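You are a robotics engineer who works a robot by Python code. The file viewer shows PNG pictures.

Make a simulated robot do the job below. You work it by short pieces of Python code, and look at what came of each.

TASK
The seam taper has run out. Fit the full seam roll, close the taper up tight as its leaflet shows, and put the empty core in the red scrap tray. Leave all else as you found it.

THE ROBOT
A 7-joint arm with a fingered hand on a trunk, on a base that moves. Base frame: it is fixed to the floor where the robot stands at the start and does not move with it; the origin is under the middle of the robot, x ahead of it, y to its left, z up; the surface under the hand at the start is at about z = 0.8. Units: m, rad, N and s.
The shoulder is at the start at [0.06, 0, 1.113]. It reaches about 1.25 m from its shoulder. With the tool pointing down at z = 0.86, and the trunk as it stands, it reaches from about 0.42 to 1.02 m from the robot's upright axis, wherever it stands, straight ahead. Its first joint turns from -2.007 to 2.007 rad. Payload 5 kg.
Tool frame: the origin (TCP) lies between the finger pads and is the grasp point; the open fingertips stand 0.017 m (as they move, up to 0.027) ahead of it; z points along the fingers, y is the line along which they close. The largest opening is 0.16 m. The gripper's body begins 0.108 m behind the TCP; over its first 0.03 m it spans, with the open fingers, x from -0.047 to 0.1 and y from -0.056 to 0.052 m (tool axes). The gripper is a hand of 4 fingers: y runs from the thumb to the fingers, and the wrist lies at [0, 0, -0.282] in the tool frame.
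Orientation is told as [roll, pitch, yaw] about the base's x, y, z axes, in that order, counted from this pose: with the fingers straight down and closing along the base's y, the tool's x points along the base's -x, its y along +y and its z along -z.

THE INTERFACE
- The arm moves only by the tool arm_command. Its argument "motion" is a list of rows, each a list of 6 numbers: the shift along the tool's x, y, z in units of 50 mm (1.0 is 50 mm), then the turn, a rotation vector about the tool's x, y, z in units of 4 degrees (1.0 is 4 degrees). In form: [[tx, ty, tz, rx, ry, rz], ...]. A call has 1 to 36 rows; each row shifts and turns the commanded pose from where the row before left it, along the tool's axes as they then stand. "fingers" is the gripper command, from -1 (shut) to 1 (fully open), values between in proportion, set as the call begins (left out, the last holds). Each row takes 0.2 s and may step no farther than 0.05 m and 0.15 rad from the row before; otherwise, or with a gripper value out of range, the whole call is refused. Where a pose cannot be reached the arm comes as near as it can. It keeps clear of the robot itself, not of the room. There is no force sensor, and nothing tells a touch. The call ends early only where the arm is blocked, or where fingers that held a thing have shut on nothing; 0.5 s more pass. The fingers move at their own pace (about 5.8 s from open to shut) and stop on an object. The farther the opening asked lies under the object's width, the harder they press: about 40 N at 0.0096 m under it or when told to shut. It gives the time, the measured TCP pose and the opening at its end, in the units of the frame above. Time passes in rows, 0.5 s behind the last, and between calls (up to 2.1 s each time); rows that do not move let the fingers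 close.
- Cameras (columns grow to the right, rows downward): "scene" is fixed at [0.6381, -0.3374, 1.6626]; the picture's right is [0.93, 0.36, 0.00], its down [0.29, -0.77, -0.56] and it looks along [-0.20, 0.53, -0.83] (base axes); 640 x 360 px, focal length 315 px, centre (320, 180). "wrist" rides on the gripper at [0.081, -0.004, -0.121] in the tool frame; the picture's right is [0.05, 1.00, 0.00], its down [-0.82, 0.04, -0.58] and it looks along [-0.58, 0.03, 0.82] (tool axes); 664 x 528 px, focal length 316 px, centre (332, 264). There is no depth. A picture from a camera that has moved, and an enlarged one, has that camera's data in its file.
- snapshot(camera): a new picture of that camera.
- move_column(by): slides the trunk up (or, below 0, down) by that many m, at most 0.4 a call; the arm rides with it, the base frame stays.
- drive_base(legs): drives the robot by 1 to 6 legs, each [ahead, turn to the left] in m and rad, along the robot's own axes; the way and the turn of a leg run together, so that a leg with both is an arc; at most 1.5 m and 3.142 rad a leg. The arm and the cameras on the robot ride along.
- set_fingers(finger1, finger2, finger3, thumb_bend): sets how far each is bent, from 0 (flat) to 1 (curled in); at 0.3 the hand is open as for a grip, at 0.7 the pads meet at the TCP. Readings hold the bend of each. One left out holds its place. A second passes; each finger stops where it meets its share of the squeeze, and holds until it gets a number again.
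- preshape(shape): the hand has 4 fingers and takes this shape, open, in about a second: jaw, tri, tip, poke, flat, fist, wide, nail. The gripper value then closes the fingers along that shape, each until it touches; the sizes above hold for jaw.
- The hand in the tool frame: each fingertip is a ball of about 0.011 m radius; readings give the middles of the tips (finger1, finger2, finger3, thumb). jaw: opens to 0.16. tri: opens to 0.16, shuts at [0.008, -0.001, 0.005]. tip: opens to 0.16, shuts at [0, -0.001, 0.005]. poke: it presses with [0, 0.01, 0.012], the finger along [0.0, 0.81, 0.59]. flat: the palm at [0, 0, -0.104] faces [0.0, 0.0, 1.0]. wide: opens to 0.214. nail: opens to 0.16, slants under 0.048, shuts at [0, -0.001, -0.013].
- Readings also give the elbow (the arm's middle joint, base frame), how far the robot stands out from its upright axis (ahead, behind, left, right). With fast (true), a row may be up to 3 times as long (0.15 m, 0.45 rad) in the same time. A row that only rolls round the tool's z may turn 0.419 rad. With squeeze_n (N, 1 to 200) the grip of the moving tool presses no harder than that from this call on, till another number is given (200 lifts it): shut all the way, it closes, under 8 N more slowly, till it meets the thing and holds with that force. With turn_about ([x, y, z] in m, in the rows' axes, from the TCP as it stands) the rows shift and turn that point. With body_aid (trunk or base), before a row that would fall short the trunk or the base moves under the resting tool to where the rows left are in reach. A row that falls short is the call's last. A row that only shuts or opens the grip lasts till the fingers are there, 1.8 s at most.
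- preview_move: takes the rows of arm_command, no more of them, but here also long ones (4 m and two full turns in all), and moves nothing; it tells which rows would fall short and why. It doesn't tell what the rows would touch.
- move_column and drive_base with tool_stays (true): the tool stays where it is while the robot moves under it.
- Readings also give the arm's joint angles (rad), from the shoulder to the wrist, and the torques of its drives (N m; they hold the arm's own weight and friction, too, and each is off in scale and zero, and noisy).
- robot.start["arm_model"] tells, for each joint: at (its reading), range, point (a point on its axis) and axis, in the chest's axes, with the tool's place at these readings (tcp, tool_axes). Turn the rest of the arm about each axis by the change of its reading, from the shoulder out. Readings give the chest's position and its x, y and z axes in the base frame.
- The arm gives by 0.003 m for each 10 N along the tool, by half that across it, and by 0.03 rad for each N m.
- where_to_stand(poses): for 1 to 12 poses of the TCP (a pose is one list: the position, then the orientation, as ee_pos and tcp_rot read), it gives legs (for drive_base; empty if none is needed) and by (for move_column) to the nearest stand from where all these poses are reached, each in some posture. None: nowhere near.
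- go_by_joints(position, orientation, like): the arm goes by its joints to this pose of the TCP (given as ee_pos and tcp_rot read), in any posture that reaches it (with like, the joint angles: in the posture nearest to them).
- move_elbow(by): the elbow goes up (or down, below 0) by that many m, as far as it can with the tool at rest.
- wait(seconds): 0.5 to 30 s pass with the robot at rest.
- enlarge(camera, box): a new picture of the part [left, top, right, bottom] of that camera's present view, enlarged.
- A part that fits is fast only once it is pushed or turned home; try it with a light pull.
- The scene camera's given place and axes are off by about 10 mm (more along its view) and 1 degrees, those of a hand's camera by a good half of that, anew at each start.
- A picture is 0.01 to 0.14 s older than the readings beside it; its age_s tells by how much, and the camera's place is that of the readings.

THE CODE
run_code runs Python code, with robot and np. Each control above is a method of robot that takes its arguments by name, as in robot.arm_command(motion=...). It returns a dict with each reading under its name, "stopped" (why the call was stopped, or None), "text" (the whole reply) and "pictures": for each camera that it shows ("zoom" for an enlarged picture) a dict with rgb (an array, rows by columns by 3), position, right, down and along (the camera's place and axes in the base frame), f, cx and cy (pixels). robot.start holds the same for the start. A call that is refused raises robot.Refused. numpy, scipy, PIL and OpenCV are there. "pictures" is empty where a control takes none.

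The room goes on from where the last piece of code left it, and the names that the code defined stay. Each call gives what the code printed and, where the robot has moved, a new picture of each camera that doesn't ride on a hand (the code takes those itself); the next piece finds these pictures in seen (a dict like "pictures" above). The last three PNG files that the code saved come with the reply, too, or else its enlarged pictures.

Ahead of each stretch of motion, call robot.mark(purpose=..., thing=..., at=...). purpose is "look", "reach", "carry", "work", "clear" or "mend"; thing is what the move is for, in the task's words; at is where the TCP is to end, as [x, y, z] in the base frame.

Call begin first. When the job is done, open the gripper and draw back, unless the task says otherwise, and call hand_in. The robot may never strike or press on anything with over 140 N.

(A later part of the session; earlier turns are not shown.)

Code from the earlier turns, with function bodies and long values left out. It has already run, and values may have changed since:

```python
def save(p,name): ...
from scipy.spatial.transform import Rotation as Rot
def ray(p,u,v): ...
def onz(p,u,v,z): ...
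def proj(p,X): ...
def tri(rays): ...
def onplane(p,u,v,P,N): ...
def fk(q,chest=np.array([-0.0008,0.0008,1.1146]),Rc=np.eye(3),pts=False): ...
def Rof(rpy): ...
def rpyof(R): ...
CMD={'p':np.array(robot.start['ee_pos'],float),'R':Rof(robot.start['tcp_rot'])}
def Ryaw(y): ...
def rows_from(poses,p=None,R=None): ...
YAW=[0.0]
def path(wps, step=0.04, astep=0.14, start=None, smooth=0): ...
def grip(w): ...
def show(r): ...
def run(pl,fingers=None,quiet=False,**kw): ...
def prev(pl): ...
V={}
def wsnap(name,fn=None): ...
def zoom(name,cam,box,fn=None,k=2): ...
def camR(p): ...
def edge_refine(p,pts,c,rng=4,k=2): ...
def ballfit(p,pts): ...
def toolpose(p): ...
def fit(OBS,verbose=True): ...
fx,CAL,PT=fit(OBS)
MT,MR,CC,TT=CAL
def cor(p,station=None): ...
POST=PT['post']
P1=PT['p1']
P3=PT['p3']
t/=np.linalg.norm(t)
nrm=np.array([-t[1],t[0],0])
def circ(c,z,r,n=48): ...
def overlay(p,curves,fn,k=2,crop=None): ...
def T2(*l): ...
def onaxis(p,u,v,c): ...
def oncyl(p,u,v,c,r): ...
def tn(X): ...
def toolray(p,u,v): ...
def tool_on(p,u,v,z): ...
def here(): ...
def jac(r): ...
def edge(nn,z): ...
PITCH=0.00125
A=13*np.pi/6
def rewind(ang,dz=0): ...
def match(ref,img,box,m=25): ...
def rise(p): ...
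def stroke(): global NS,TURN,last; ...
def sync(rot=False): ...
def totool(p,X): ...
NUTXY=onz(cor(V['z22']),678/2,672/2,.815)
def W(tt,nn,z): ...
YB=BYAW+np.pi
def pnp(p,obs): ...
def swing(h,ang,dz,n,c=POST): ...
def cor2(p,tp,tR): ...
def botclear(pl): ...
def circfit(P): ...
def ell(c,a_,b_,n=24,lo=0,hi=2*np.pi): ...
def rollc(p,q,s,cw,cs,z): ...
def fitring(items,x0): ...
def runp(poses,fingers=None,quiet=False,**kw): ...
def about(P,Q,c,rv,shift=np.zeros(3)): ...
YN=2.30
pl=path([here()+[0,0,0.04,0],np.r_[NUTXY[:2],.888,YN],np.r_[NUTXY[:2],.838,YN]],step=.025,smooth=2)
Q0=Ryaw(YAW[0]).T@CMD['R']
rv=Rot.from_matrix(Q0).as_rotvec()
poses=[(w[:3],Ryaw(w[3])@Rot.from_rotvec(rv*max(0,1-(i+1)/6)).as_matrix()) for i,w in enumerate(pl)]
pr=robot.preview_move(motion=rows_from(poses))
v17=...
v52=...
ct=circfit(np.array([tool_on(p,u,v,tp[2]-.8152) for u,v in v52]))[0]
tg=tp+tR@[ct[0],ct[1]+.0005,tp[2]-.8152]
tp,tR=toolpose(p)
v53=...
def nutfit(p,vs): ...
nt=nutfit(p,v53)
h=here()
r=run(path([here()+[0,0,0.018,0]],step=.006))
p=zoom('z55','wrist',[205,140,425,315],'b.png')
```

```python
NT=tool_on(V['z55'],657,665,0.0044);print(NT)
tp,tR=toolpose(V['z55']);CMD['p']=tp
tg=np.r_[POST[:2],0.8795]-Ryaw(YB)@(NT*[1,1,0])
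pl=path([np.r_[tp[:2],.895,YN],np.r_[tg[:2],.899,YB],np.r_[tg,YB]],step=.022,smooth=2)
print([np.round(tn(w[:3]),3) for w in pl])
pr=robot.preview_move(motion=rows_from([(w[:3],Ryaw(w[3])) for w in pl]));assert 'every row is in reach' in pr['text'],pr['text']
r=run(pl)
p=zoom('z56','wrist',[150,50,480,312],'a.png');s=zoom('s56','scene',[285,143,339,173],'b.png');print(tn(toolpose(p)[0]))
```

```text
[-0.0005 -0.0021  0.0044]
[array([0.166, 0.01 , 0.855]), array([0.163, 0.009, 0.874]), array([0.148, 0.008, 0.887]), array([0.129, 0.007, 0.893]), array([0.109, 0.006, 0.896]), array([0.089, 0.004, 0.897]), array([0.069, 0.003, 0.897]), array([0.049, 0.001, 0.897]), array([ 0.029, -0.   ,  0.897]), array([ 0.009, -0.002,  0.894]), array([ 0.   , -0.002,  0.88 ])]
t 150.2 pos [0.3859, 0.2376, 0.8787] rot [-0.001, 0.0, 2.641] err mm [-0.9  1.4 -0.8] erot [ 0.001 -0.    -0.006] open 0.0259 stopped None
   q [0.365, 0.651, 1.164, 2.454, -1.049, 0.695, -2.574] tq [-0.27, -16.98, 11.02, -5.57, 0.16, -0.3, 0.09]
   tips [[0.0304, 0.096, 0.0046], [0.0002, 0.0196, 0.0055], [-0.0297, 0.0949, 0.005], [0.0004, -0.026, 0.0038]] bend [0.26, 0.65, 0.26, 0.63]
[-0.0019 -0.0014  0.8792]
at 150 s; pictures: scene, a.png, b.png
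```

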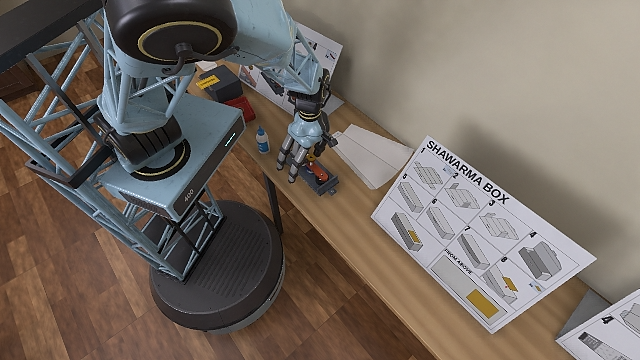

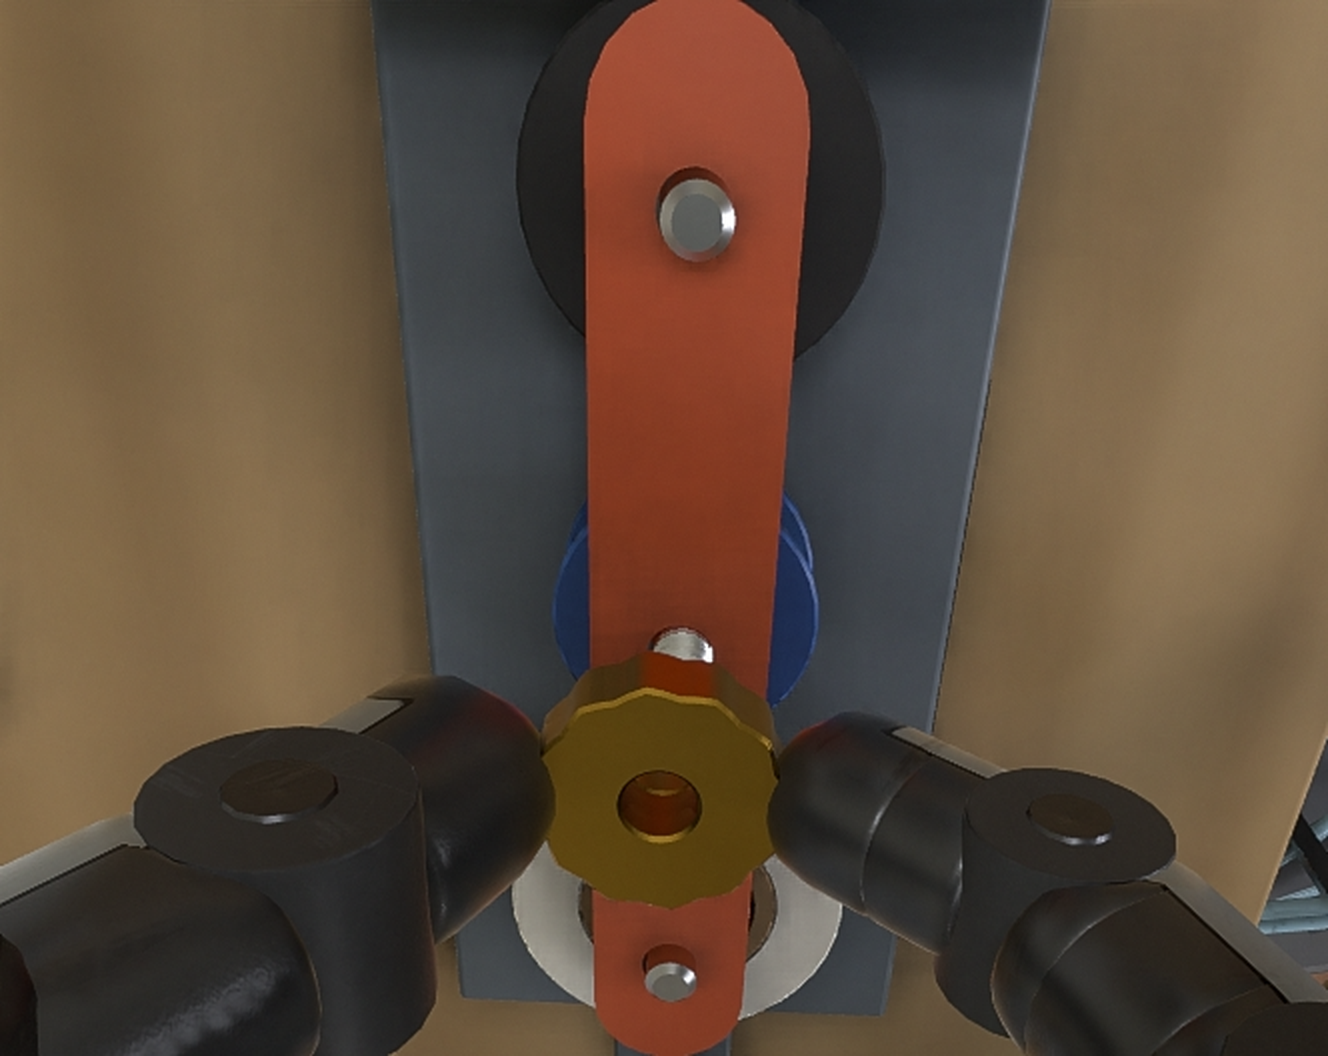

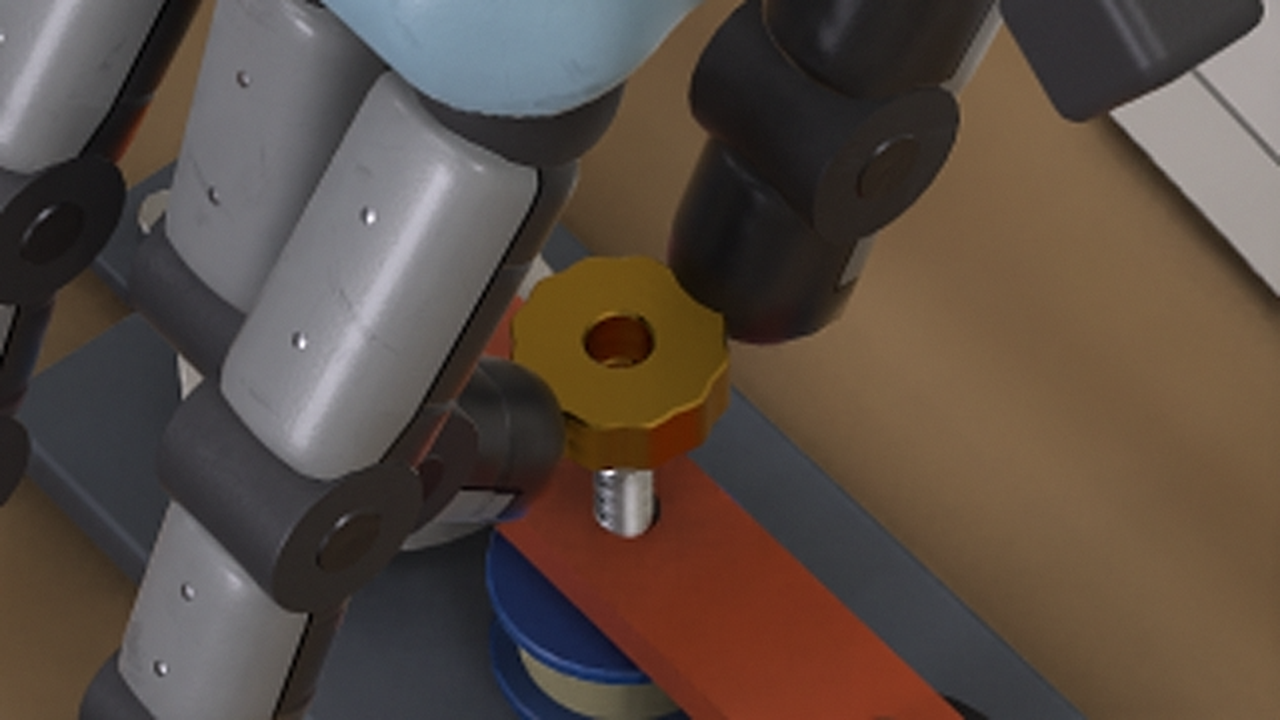

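```python
p=V['z56'];tp,tR=pnp(p,[(P3,(696,222)),(P1,(669,985)),(PT['c2'],(463,996)),(PT['c1'],(886,1016))]);print(tn(tp),rpyof(tR))
q=cor2(p,tp,tR);s=cor(V['s56'])
X,e=T2((q,659,807),(s,619,340));print(tn(X),e,tR.T@(X-tp))
print(tn(onz(q,659/2,807/2,tp[2]-.0044)),tn(onz(s,619/2,340/2,tp[2]-.0044)))
```

```text
pnp [0.3488 0.4243 0.2036] [ 0.0016 -0.0003  0.0002] [-0.3 -0.4  1.1  0.1 -0.9  1.4 -0.8 -0.8]
[-0.0017 -0.0009  0.8794] [-0.0025 -0.0006  2.6422]
[-0.0019  0.0013  0.8754] [np.float64(0.00011157663980193061), np.float64(0.00011157663980179834)] [-0.0002 -0.0022  0.004 ]
[-0.0023  0.0013  0.875 ] [-0.002   0.0015  0.875 ]
at 150 s; pictures: none, as the robot has not moved
```

```python
d=0.002*t-0.0013*nrm
r=run([here()+np.r_[d,0]+[0,0,-.001,0],here()+np.r_[d,0]+[0,0,-.0035,0]])
p=zoom('z57','wrist',[150,50,480,312],'a.png');s=zoom('s57','scene',[285,143,339,173],'b.png')
def track(ref,p,pts,h=14,m=25): return [match(ref['rgb'],p['rgb'],(u//2-h,v//2-h,u//2+h,min(v//2+h,527)),m)[0]*2+[u,v] for u,v in pts]
def nutnow(p,s):
    d=track(V['z56'],p,[(696,222),(669,985),(659,807)],h=22);ds=track(V['s56'],s,[(619,340)],h=22,m=45)[0]
    tp,tR=pnp(p,[(P3,d[0]),(P1,d[1])]);q=cor2(p,tp,tR)
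    X,e=T2((q,*d[2]),(cor(s),*ds));print('tcp',tn(tp),'nut',tn(X),e[0],'in tool',tR.T@(X-tp),tn(onz(q,*d[2]/2,tp[2]-.0041)));return tp,X
tp,X=nutnow(p,s)
```

```text
t 150.9 pos [0.3866, 0.2369, 0.8746] rot [0.001, -0.002, 2.651] err mm [-1.3  2.8 -1.4] erot [0.    0.002 0.004] open 0.0259 stopped None
   q [0.363, 0.656, 1.154, 2.456, -1.061, 0.691, -2.58] tq [-0.9, -17.67, 10.4, -5.31, 0.03, -0.43, 0.17]
   tips [[0.0304, 0.096, 0.0046], [0.0002, 0.0196, 0.0055], [-0.0297, 0.0949, 0.005], [0.0004, -0.026, 0.0038]] bend [0.26, 0.65, 0.26, 0.63]
pnp [ 0.4782 -0.3476  0.4234] [0.0002 0.0004 0.0007] [-0.3 -1.1  0.6  1.3]
tcp [ 0.0006 -0.0019  0.8754] nut [0.0007 0.0002 0.872 ] 7.269280797608503e-05 in tool [ 0.0002 -0.0021  0.0034] [0.0002 0.0002 0.8713]
at 151 s; pictures: scene, a.png, b.png
```

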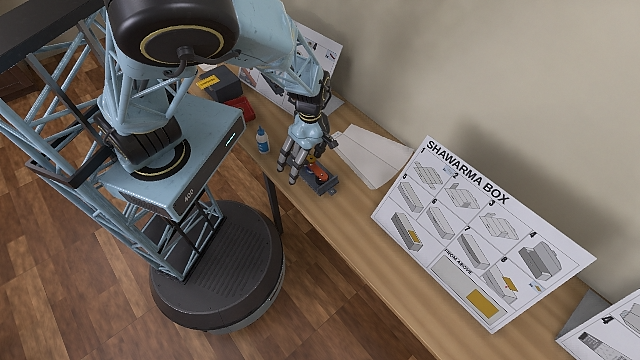

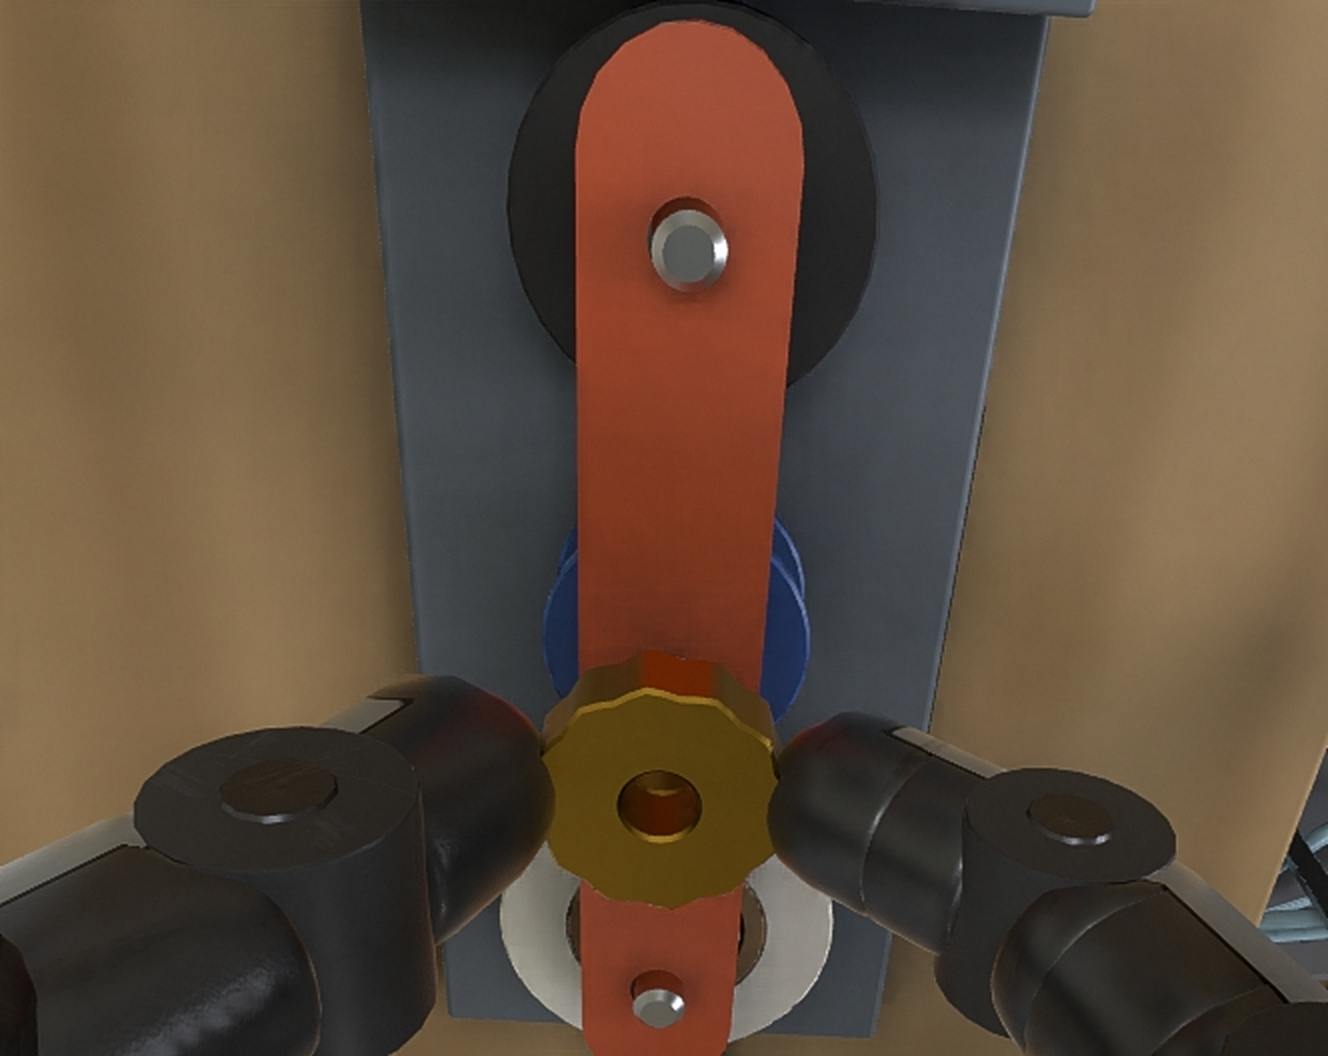

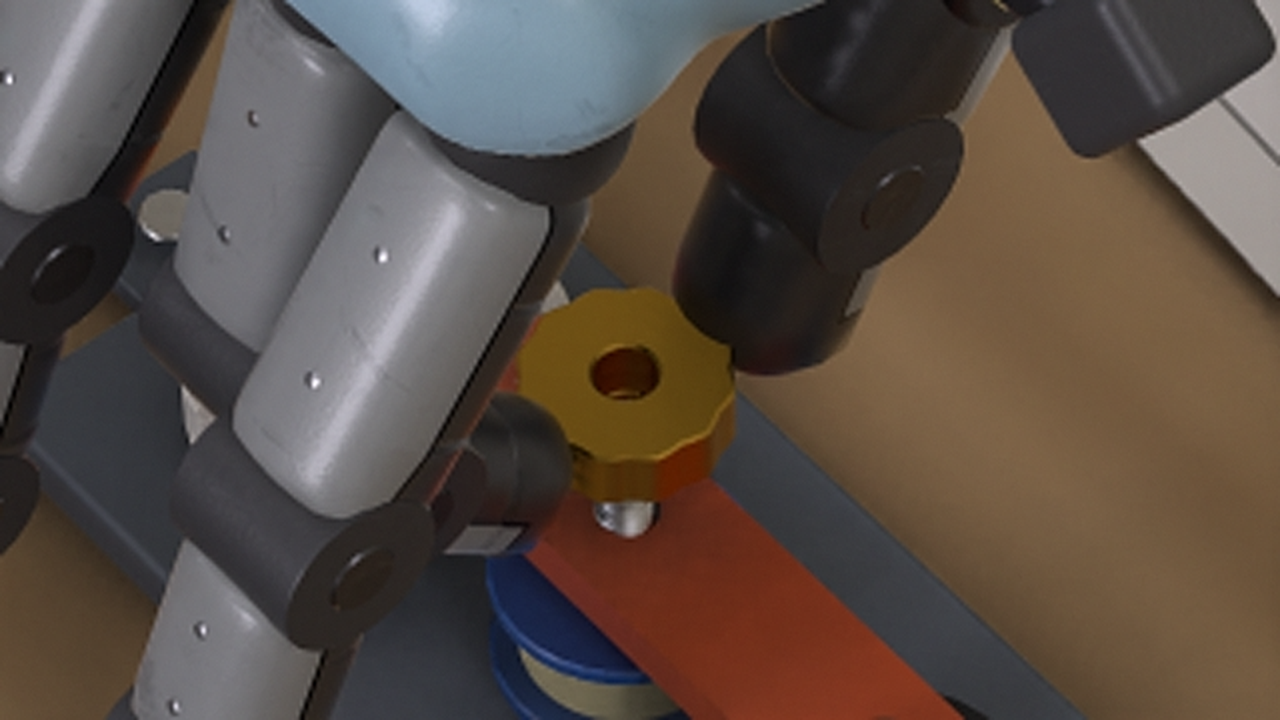

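```python
r=run(path([here()+np.r_[-0.0004*t-0.0002*nrm,0]+[0,0,-.010,0]],step=.002))
p=zoom('z58','wrist',[150,50,480,312],'a.png');s=zoom('s58','scene',[285,143,339,173],'b.png');print(tn(toolpose(p)[0]))
```

```text
t 152.4 pos [0.3862, 0.2358, 0.8654] rot [0.001, -0.002, 2.651] err mm [-1.3  1.6 -0.6] erot [0.    0.002 0.004] open 0.0259 stopped None
   q [0.339, 0.668, 1.121, 2.459, -1.096, 0.675, -2.553] tq [-0.18, -18.47, 9.16, -5.63, 0.07, 0.75, 0.15]
   tips [[0.0304, 0.096, 0.0046], [0.0002, 0.0196, 0.0055], [-0.0297, 0.0949, 0.005], [0.0004, -0.026, 0.0038]] bend [0.26, 0.65, 0.26, 0.63]
[-0.0001 -0.0025  0.866 ]
at 152 s; pictures: scene, a.png, b.png
```

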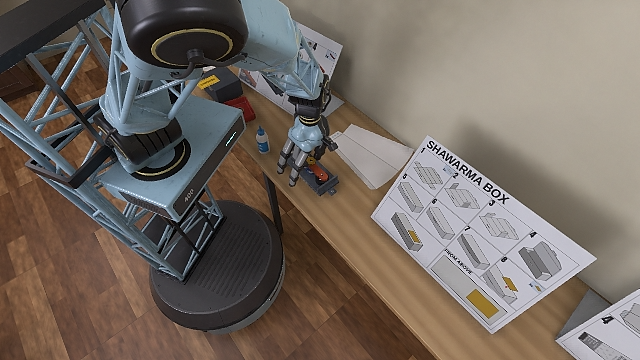

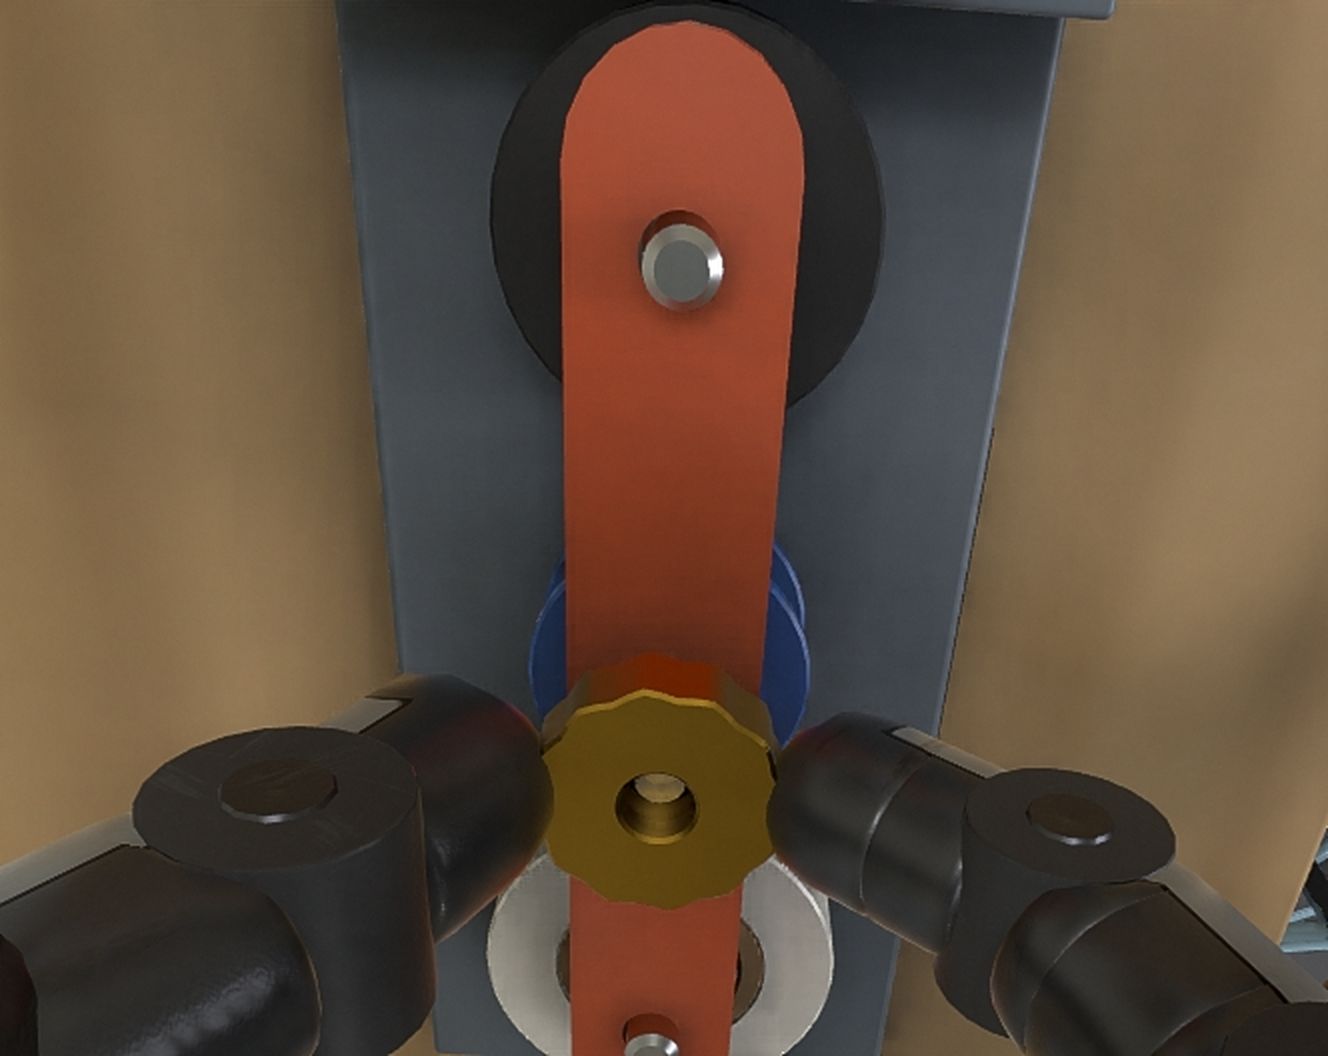

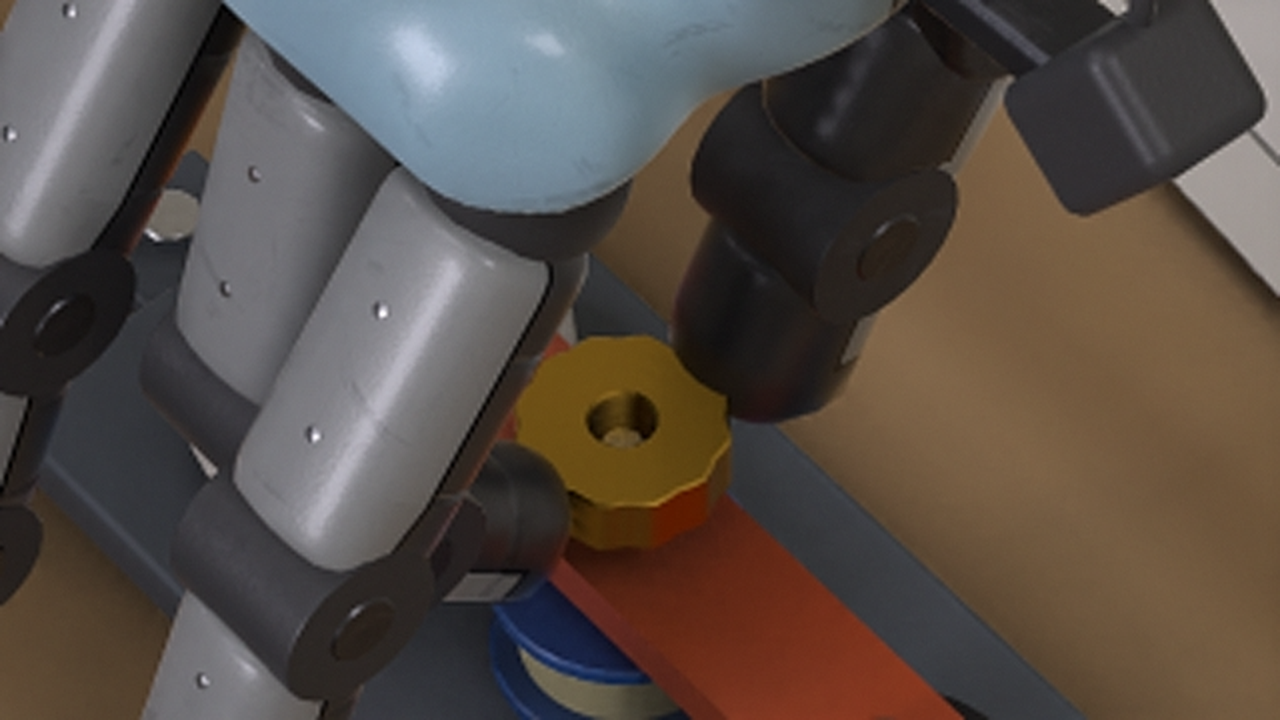

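```python
robot.mark(purpose='work',thing='thumb nut: screw it down',at=[POST[0],POST[1],0.860])
tp,tR=pnp(V['z58'],[(P3,(681,270)),(P1,(650,1061))]);print(tn(tp))
OFF=tp-CMD['p'];print(OFF)
c=CMD['p']+CMD['R']@np.array([-0.0002,-0.0023,0])
pl=swing(here(),-1.0,-0.001,7,c);pl+=swing(pl[-1],-(np.pi-1),-0.0005,15,c)
r=run(pl);CW=np.pi
p=zoom('z59','wrist',[205,140,425,315],'a.png');s=zoom('s59','scene',[285,147,339,177],'b.png');print(tn(toolpose(p)[0]))
```

```text
pnp [ 0.6631 -0.2041 -0.7451] [-0.0004 -0.0008  0.0012] [-0.7  0.1  0.9 -1.4]
[ 0.0006 -0.0023  0.8652]
[-0.0007  0.0018 -0.0008]
t 157.1 pos [0.3882, 0.2389, 0.8657] rot [0.003, 0.001, -0.493] err mm [-1.1  0.5  1.2] erot [ 0.003 -0.001  0.002] open 0.0259 stopped None
   q [-0.276, 0.377, 0.389, 2.454, -0.396, 0.363, -0.066] tq [-0.45, -18.2, 2.01, -6.17, 0.12, -0.53, 0.1]
   tips [[0.0304, 0.096, 0.0046], [-0.0008, 0.0216, 0.0064], [-0.0297, 0.0949, 0.005], [0.0004, -0.026, 0.0038]] bend [0.26, 0.65, 0.26, 0.63]
[-0.0006  0.0006  0.8656]
at 157 s; pictures: scene, a.png, b.png
```

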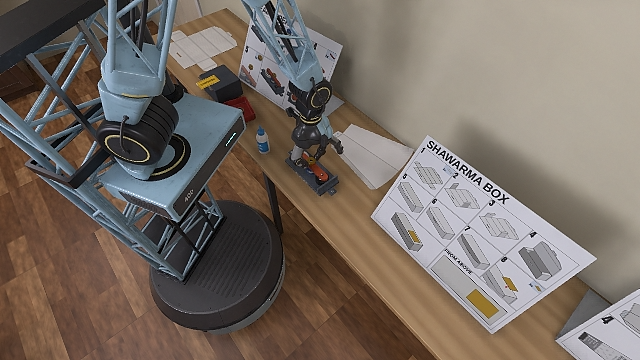

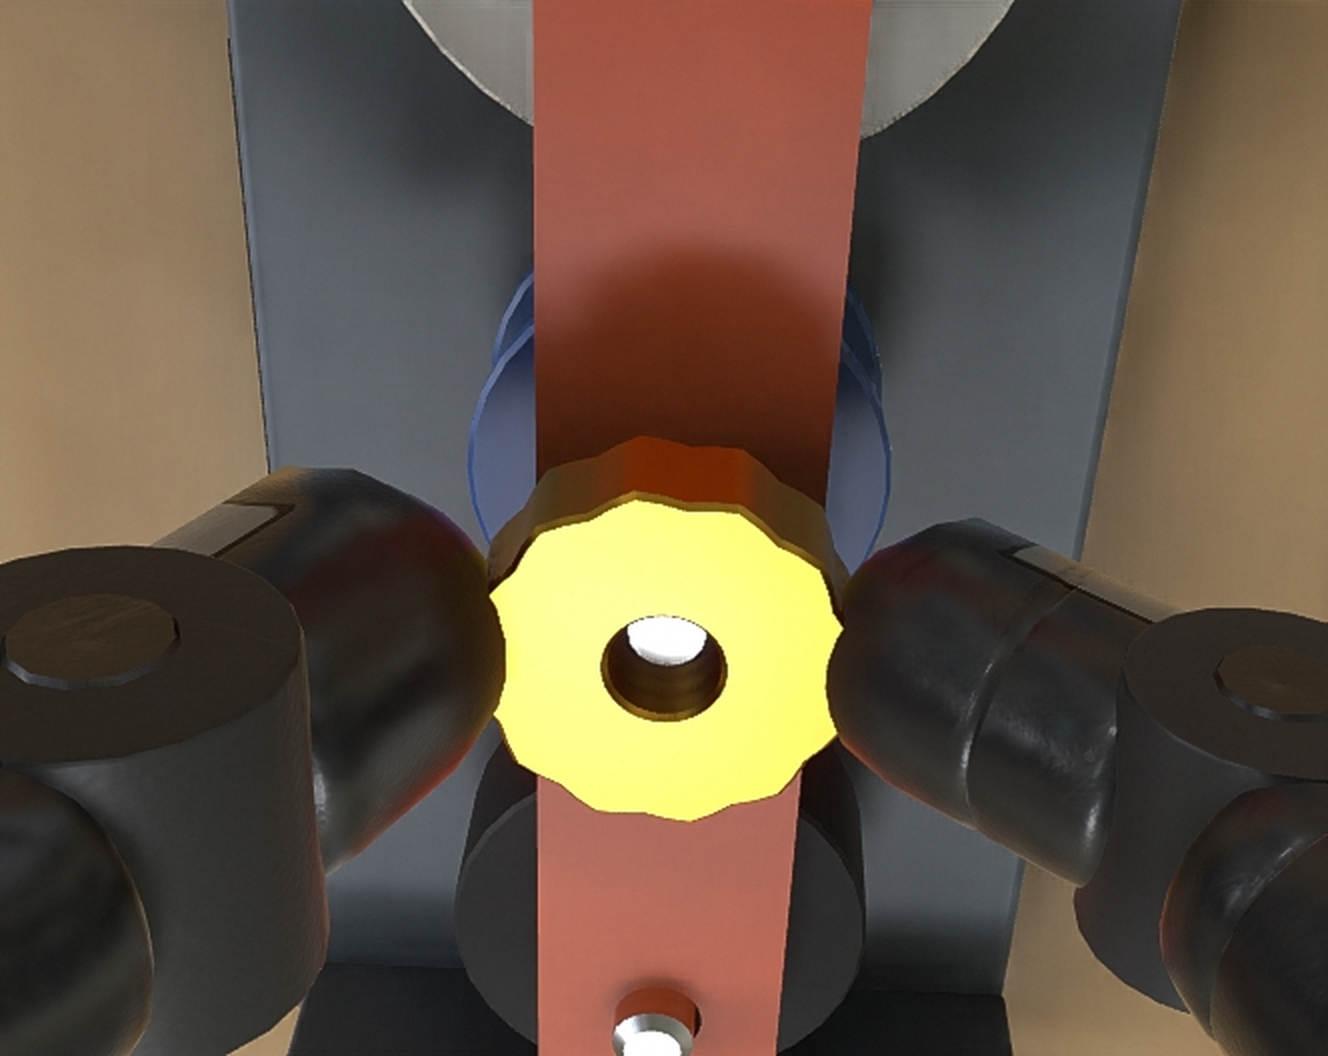

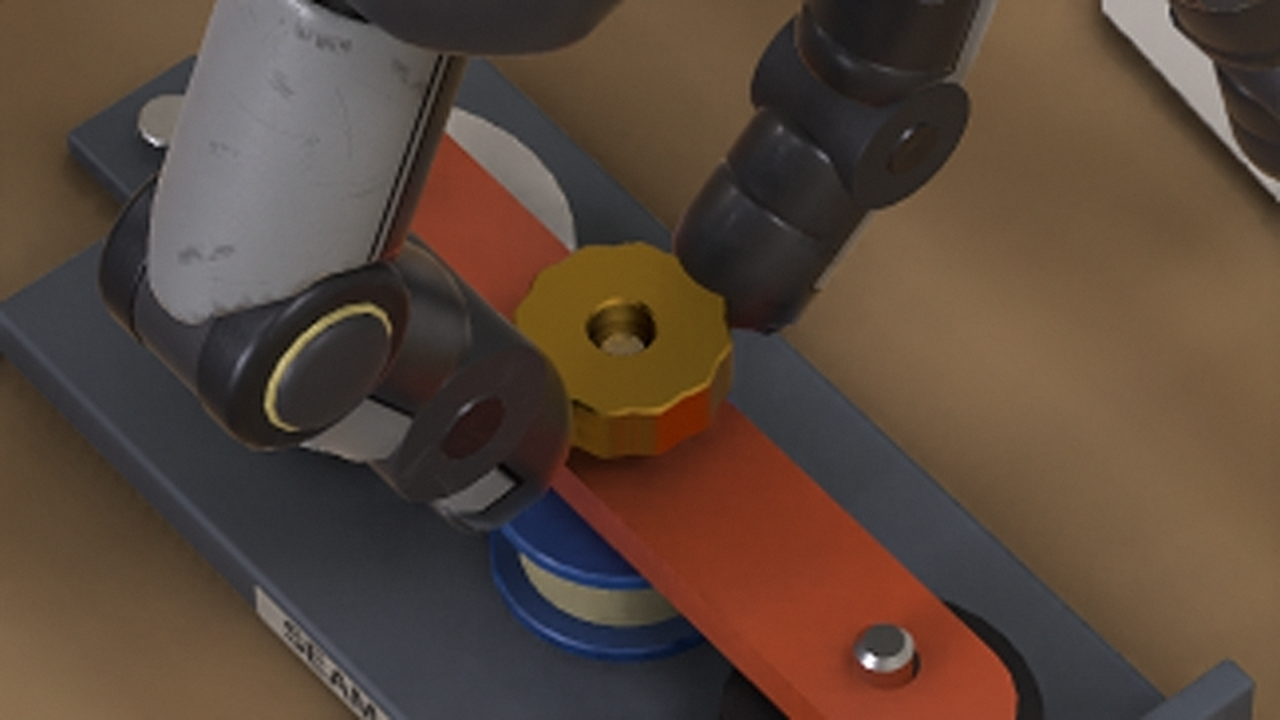

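```python
nt=tool_on(V['z59'],664,668,0.0045);print(nt)
c=CMD['p']+CMD['R']@np.array([-0.0002,nt[1],0])
ang=np.pi+np.pi/6
r=run(swing(here(),-ang,-PITCH*ang/2/np.pi,25,c));CW+=ang
p=zoom('z60','wrist',[205,140,425,315],'a.png');s=zoom('s60','scene',[285,147,339,177],'b.png');print(tn(toolpose(p)[0]))
```

```text
[-0.0008 -0.0016  0.0045]
t 162.4 pos [0.3866, 0.2365, 0.8643] rot [-0.002, -0.001, 2.124] err mm [-0.8  0.6  0.5] erot [ 0.002 -0.001  0.001] open 0.0255 stopped None
   q [-1.119, 0.401, -0.543, 2.459, 0.564, 0.389, 2.67] tq [-0.13, -18.0, -4.53, -6.69, 0.13, -0.69, 0.12]
   tips [[0.03, 0.0955, 0.005], [-0.0008, 0.0216, 0.0064], [-0.0303, 0.0936, 0.0057], [0.0004, -0.026, 0.0038]] bend [0.26, 0.65, 0.27, 0.63]
[-0.0002 -0.002   0.8649]
at 162 s; pictures: scene, a.png, b.png
```

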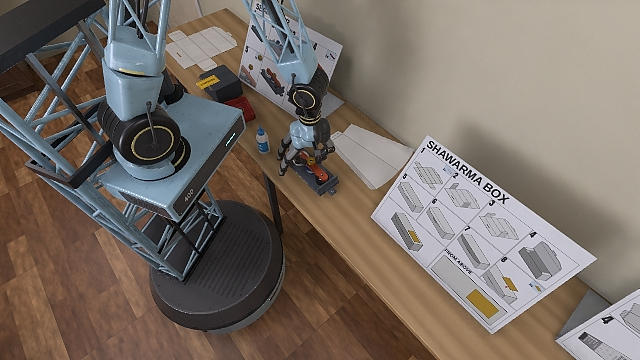

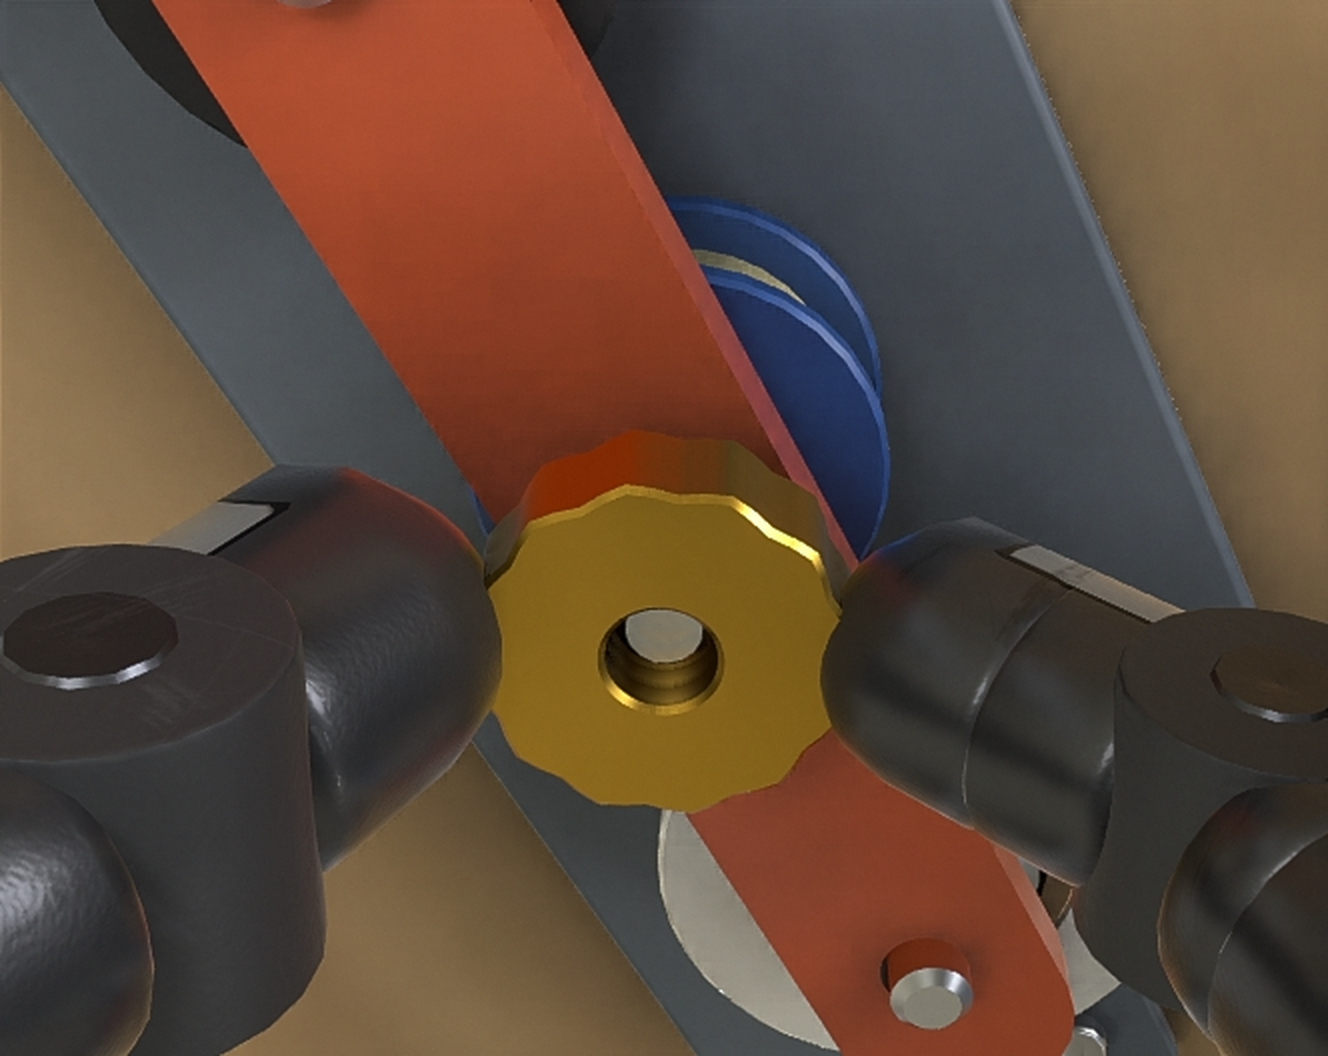

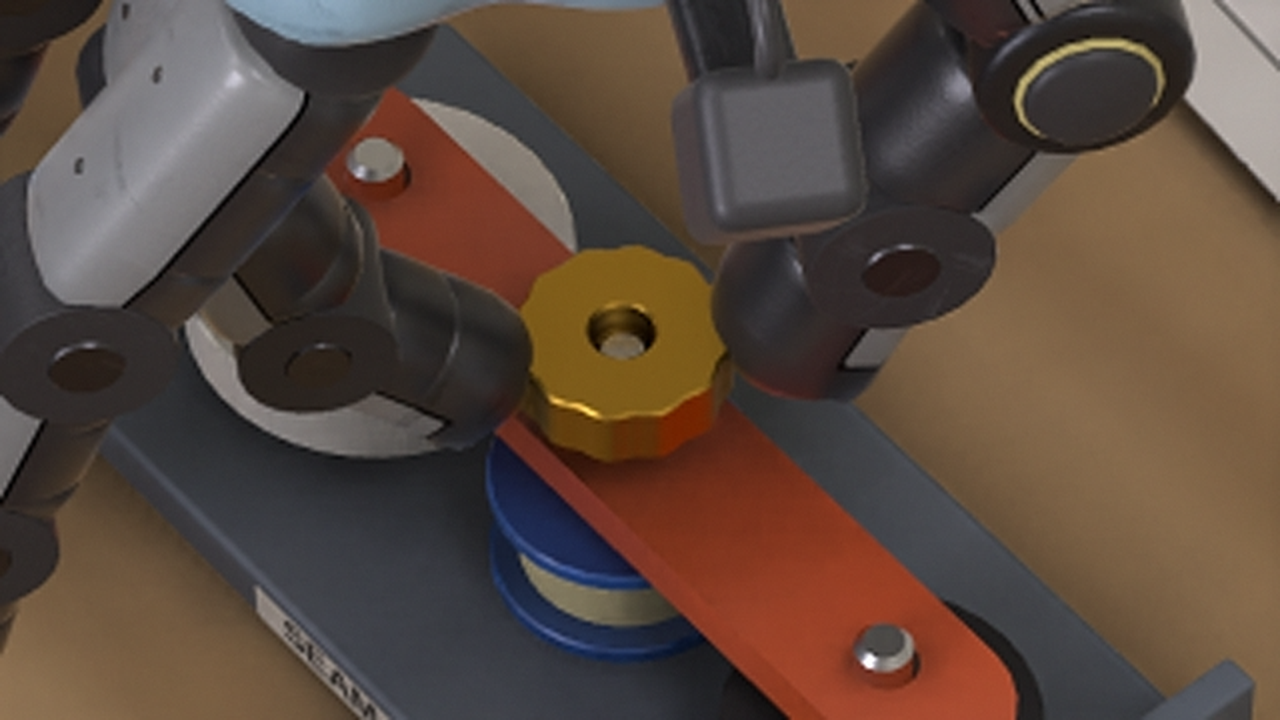

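```python
def rewind_cw(ztarget,ang=A):
    r=run([here()],fingers=grip(0.039),quiet=True);assert r['opening']>0.034
    sync()
    r=run(path([[POST[0],POST[1],ztarget,YAW[0]+0.14]])+path([[POST[0],POST[1],ztarget,YAW[0]+ang]],astep=.41,start=np.array([POST[0],POST[1],ztarget,YAW[0]+0.14])))
    assert not r['stopped'] and 'out of reach' not in r['text'],r['text']
    return r
r=rewind_cw(0.863)
p=zoom('z61','wrist',[205,140,425,315],'a.png');tp=toolpose(p)[0];print(tn(tp))
assert np.linalg.norm(tn(tp)[:2])<0.002 and 0.8618<tp[2]<0.865
r=run([here()],fingers=-1,squeeze_n=10,quiet=True);assert 0.023<r['opening']<0.030
r=run(path([here()+[0,0,-PITCH*A/2/np.pi,-A]],astep=.38));CW+=A
p=zoom('z62','wrist',[205,140,425,315],'b.png');print(tn(toolpose(p)[0]))
```

```text
sync [-1.1  1.   0.9] [0.0009 0.0013 0.0028]
t 168.3 pos [0.3875, 0.2397, 0.8623] rot [-0.002, 0.002, 2.652] err mm [ 0.1  1.4 -0.7] erot [ 0.001 -0.003  0.005] open 0.0385 stopped None
   q [0.332, 0.684, 1.124, 2.454, -1.119, 0.688, -2.531] tq [0.16, -17.38, 10.21, -5.41, 0.27, -0.21, 0.08]
   tips [[0.0297, 0.1253, -0.0145], [0.0001, 0.03, 0.0064], [-0.0304, 0.1253, -0.0154], [0.0005, -0.0322, 0.0047]] bend [0.02, 0.6, 0.01, 0.6]
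[-0.0005  0.0012  0.863 ]
t 173.8 pos [0.3883, 0.2391, 0.8614] rot [-0.001, -0.006, 2.112] err mm [ 0.9  0.8 -0.2] erot [ 0.006  0.002 -0.011] open 0.0246 stopped None
   q [-1.098, 0.407, -0.525, 2.456, 0.576, 0.384, 2.669] tq [-0.7, -17.38, -5.07, -6.86, 0.12, -1.03, 0.07]
   tips [[0.0302, 0.0956, 0.0049], [-0.0002, 0.0225, 0.0061], [-0.0302, 0.1, 0.0031], [-0.0008, -0.0255, 0.0044]] bend [0.26, 0.64, 0.19, 0.64]
[-0.0001  0.0003  0.8613]
at 174 s; pictures: scene, a.png, b.png
```

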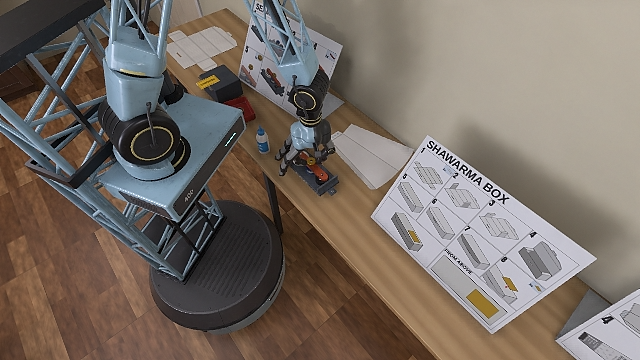

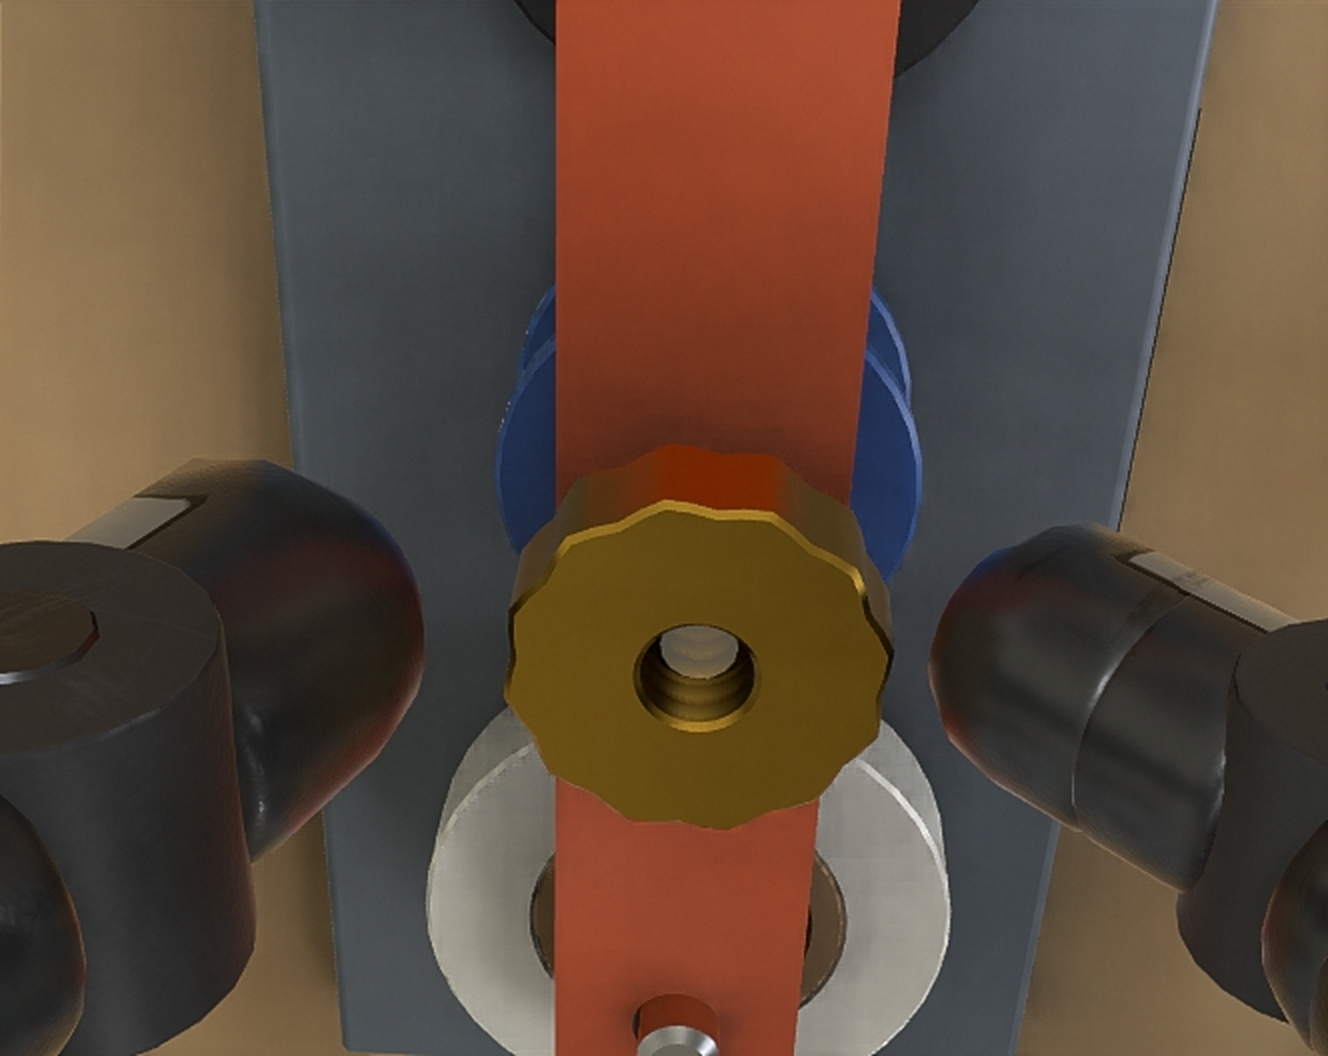

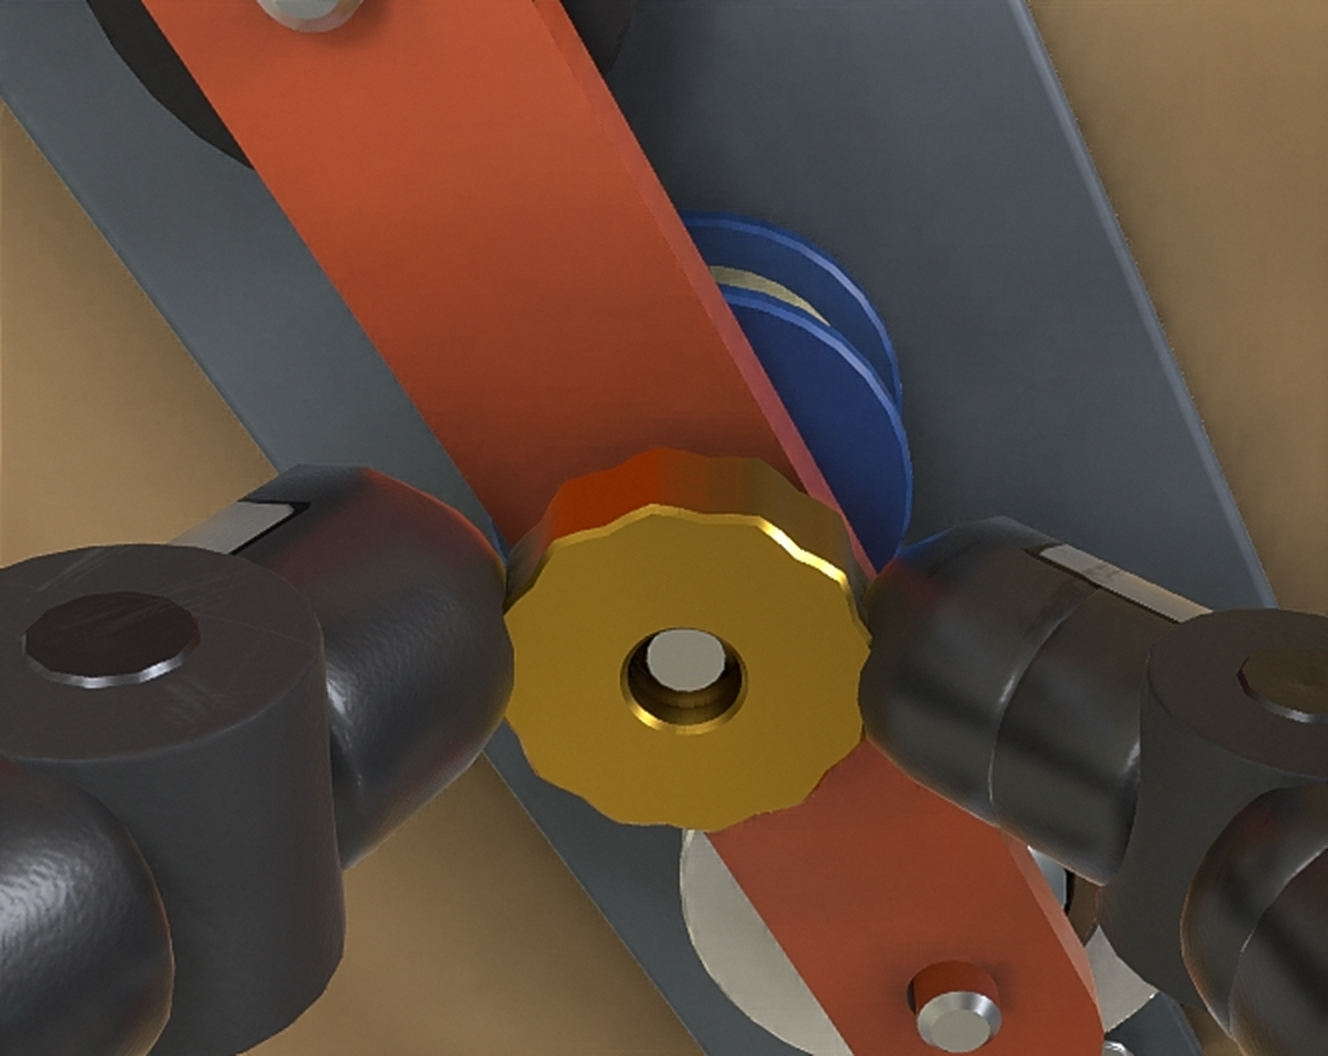

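```python
r=rewind_cw(0.8624)
p=zoom('z63','wrist',[205,140,425,315]);tp=toolpose(p)[0];print(tn(tp))
assert np.linalg.norm(tn(tp)[:2])<0.002 and 0.861<tp[2]<0.8645
r=run([here()],fingers=-1,squeeze_n=10,quiet=True);assert 0.023<r['opening']<0.030
dz=max(-PITCH*A/2/np.pi,0.861-tp[2]);print(dz)
r=run(path([here()+[0,0,dz,-A]],astep=.38));CW+=A
p=zoom('z64','wrist',[205,140,425,315],'b.png');print(tn(toolpose(p)[0]))
```

```text
sync [ 0.1  0.3 -0.1] [ 0.0066  0.0008 -0.0029]
t 179.7 pos [0.3878, 0.2364, 0.8616] rot [0.001, 0.004, 2.654] err mm [ 0.4 -1.9 -0.8] erot [-0.003 -0.003  0.007] open 0.0375 stopped None
   q [0.335, 0.688, 1.127, 2.456, -1.122, 0.693, -2.529] tq [-0.91, -17.55, 10.37, -5.17, 0.08, -0.44, 0.14]
   tips [[0.0299, 0.1226, -0.013], [0.0001, 0.0291, 0.0073], [-0.0305, 0.1212, -0.0124], [-0.0004, -0.0329, 0.004]] bend [0.02, 0.6, 0.03, 0.6]
[ 0.0006 -0.0012  0.8619]
-0.0008749214542930206
t 185.3 pos [0.3879, 0.239, 0.8611] rot [0.004, 0.001, 2.115] err mm [ 0.5  0.7 -0.4] erot [-0.003  0.003 -0.008] open 0.0239 stopped None
   q [-1.098, 0.408, -0.518, 2.454, 0.552, 0.384, 2.693] tq [-0.12, -18.54, -4.49, -7.55, 0.19, -0.71, 0.18]
   tips [[0.031, 0.1041, 0.0003], [0.0004, 0.0221, 0.0058], [-0.031, 0.0957, 0.004], [0.0004, -0.0232, 0.0041]] bend [0.17, 0.64, 0.26, 0.64]
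[-0.0006  0.0001  0.8614]
at 185 s; pictures: scene, b.png
```

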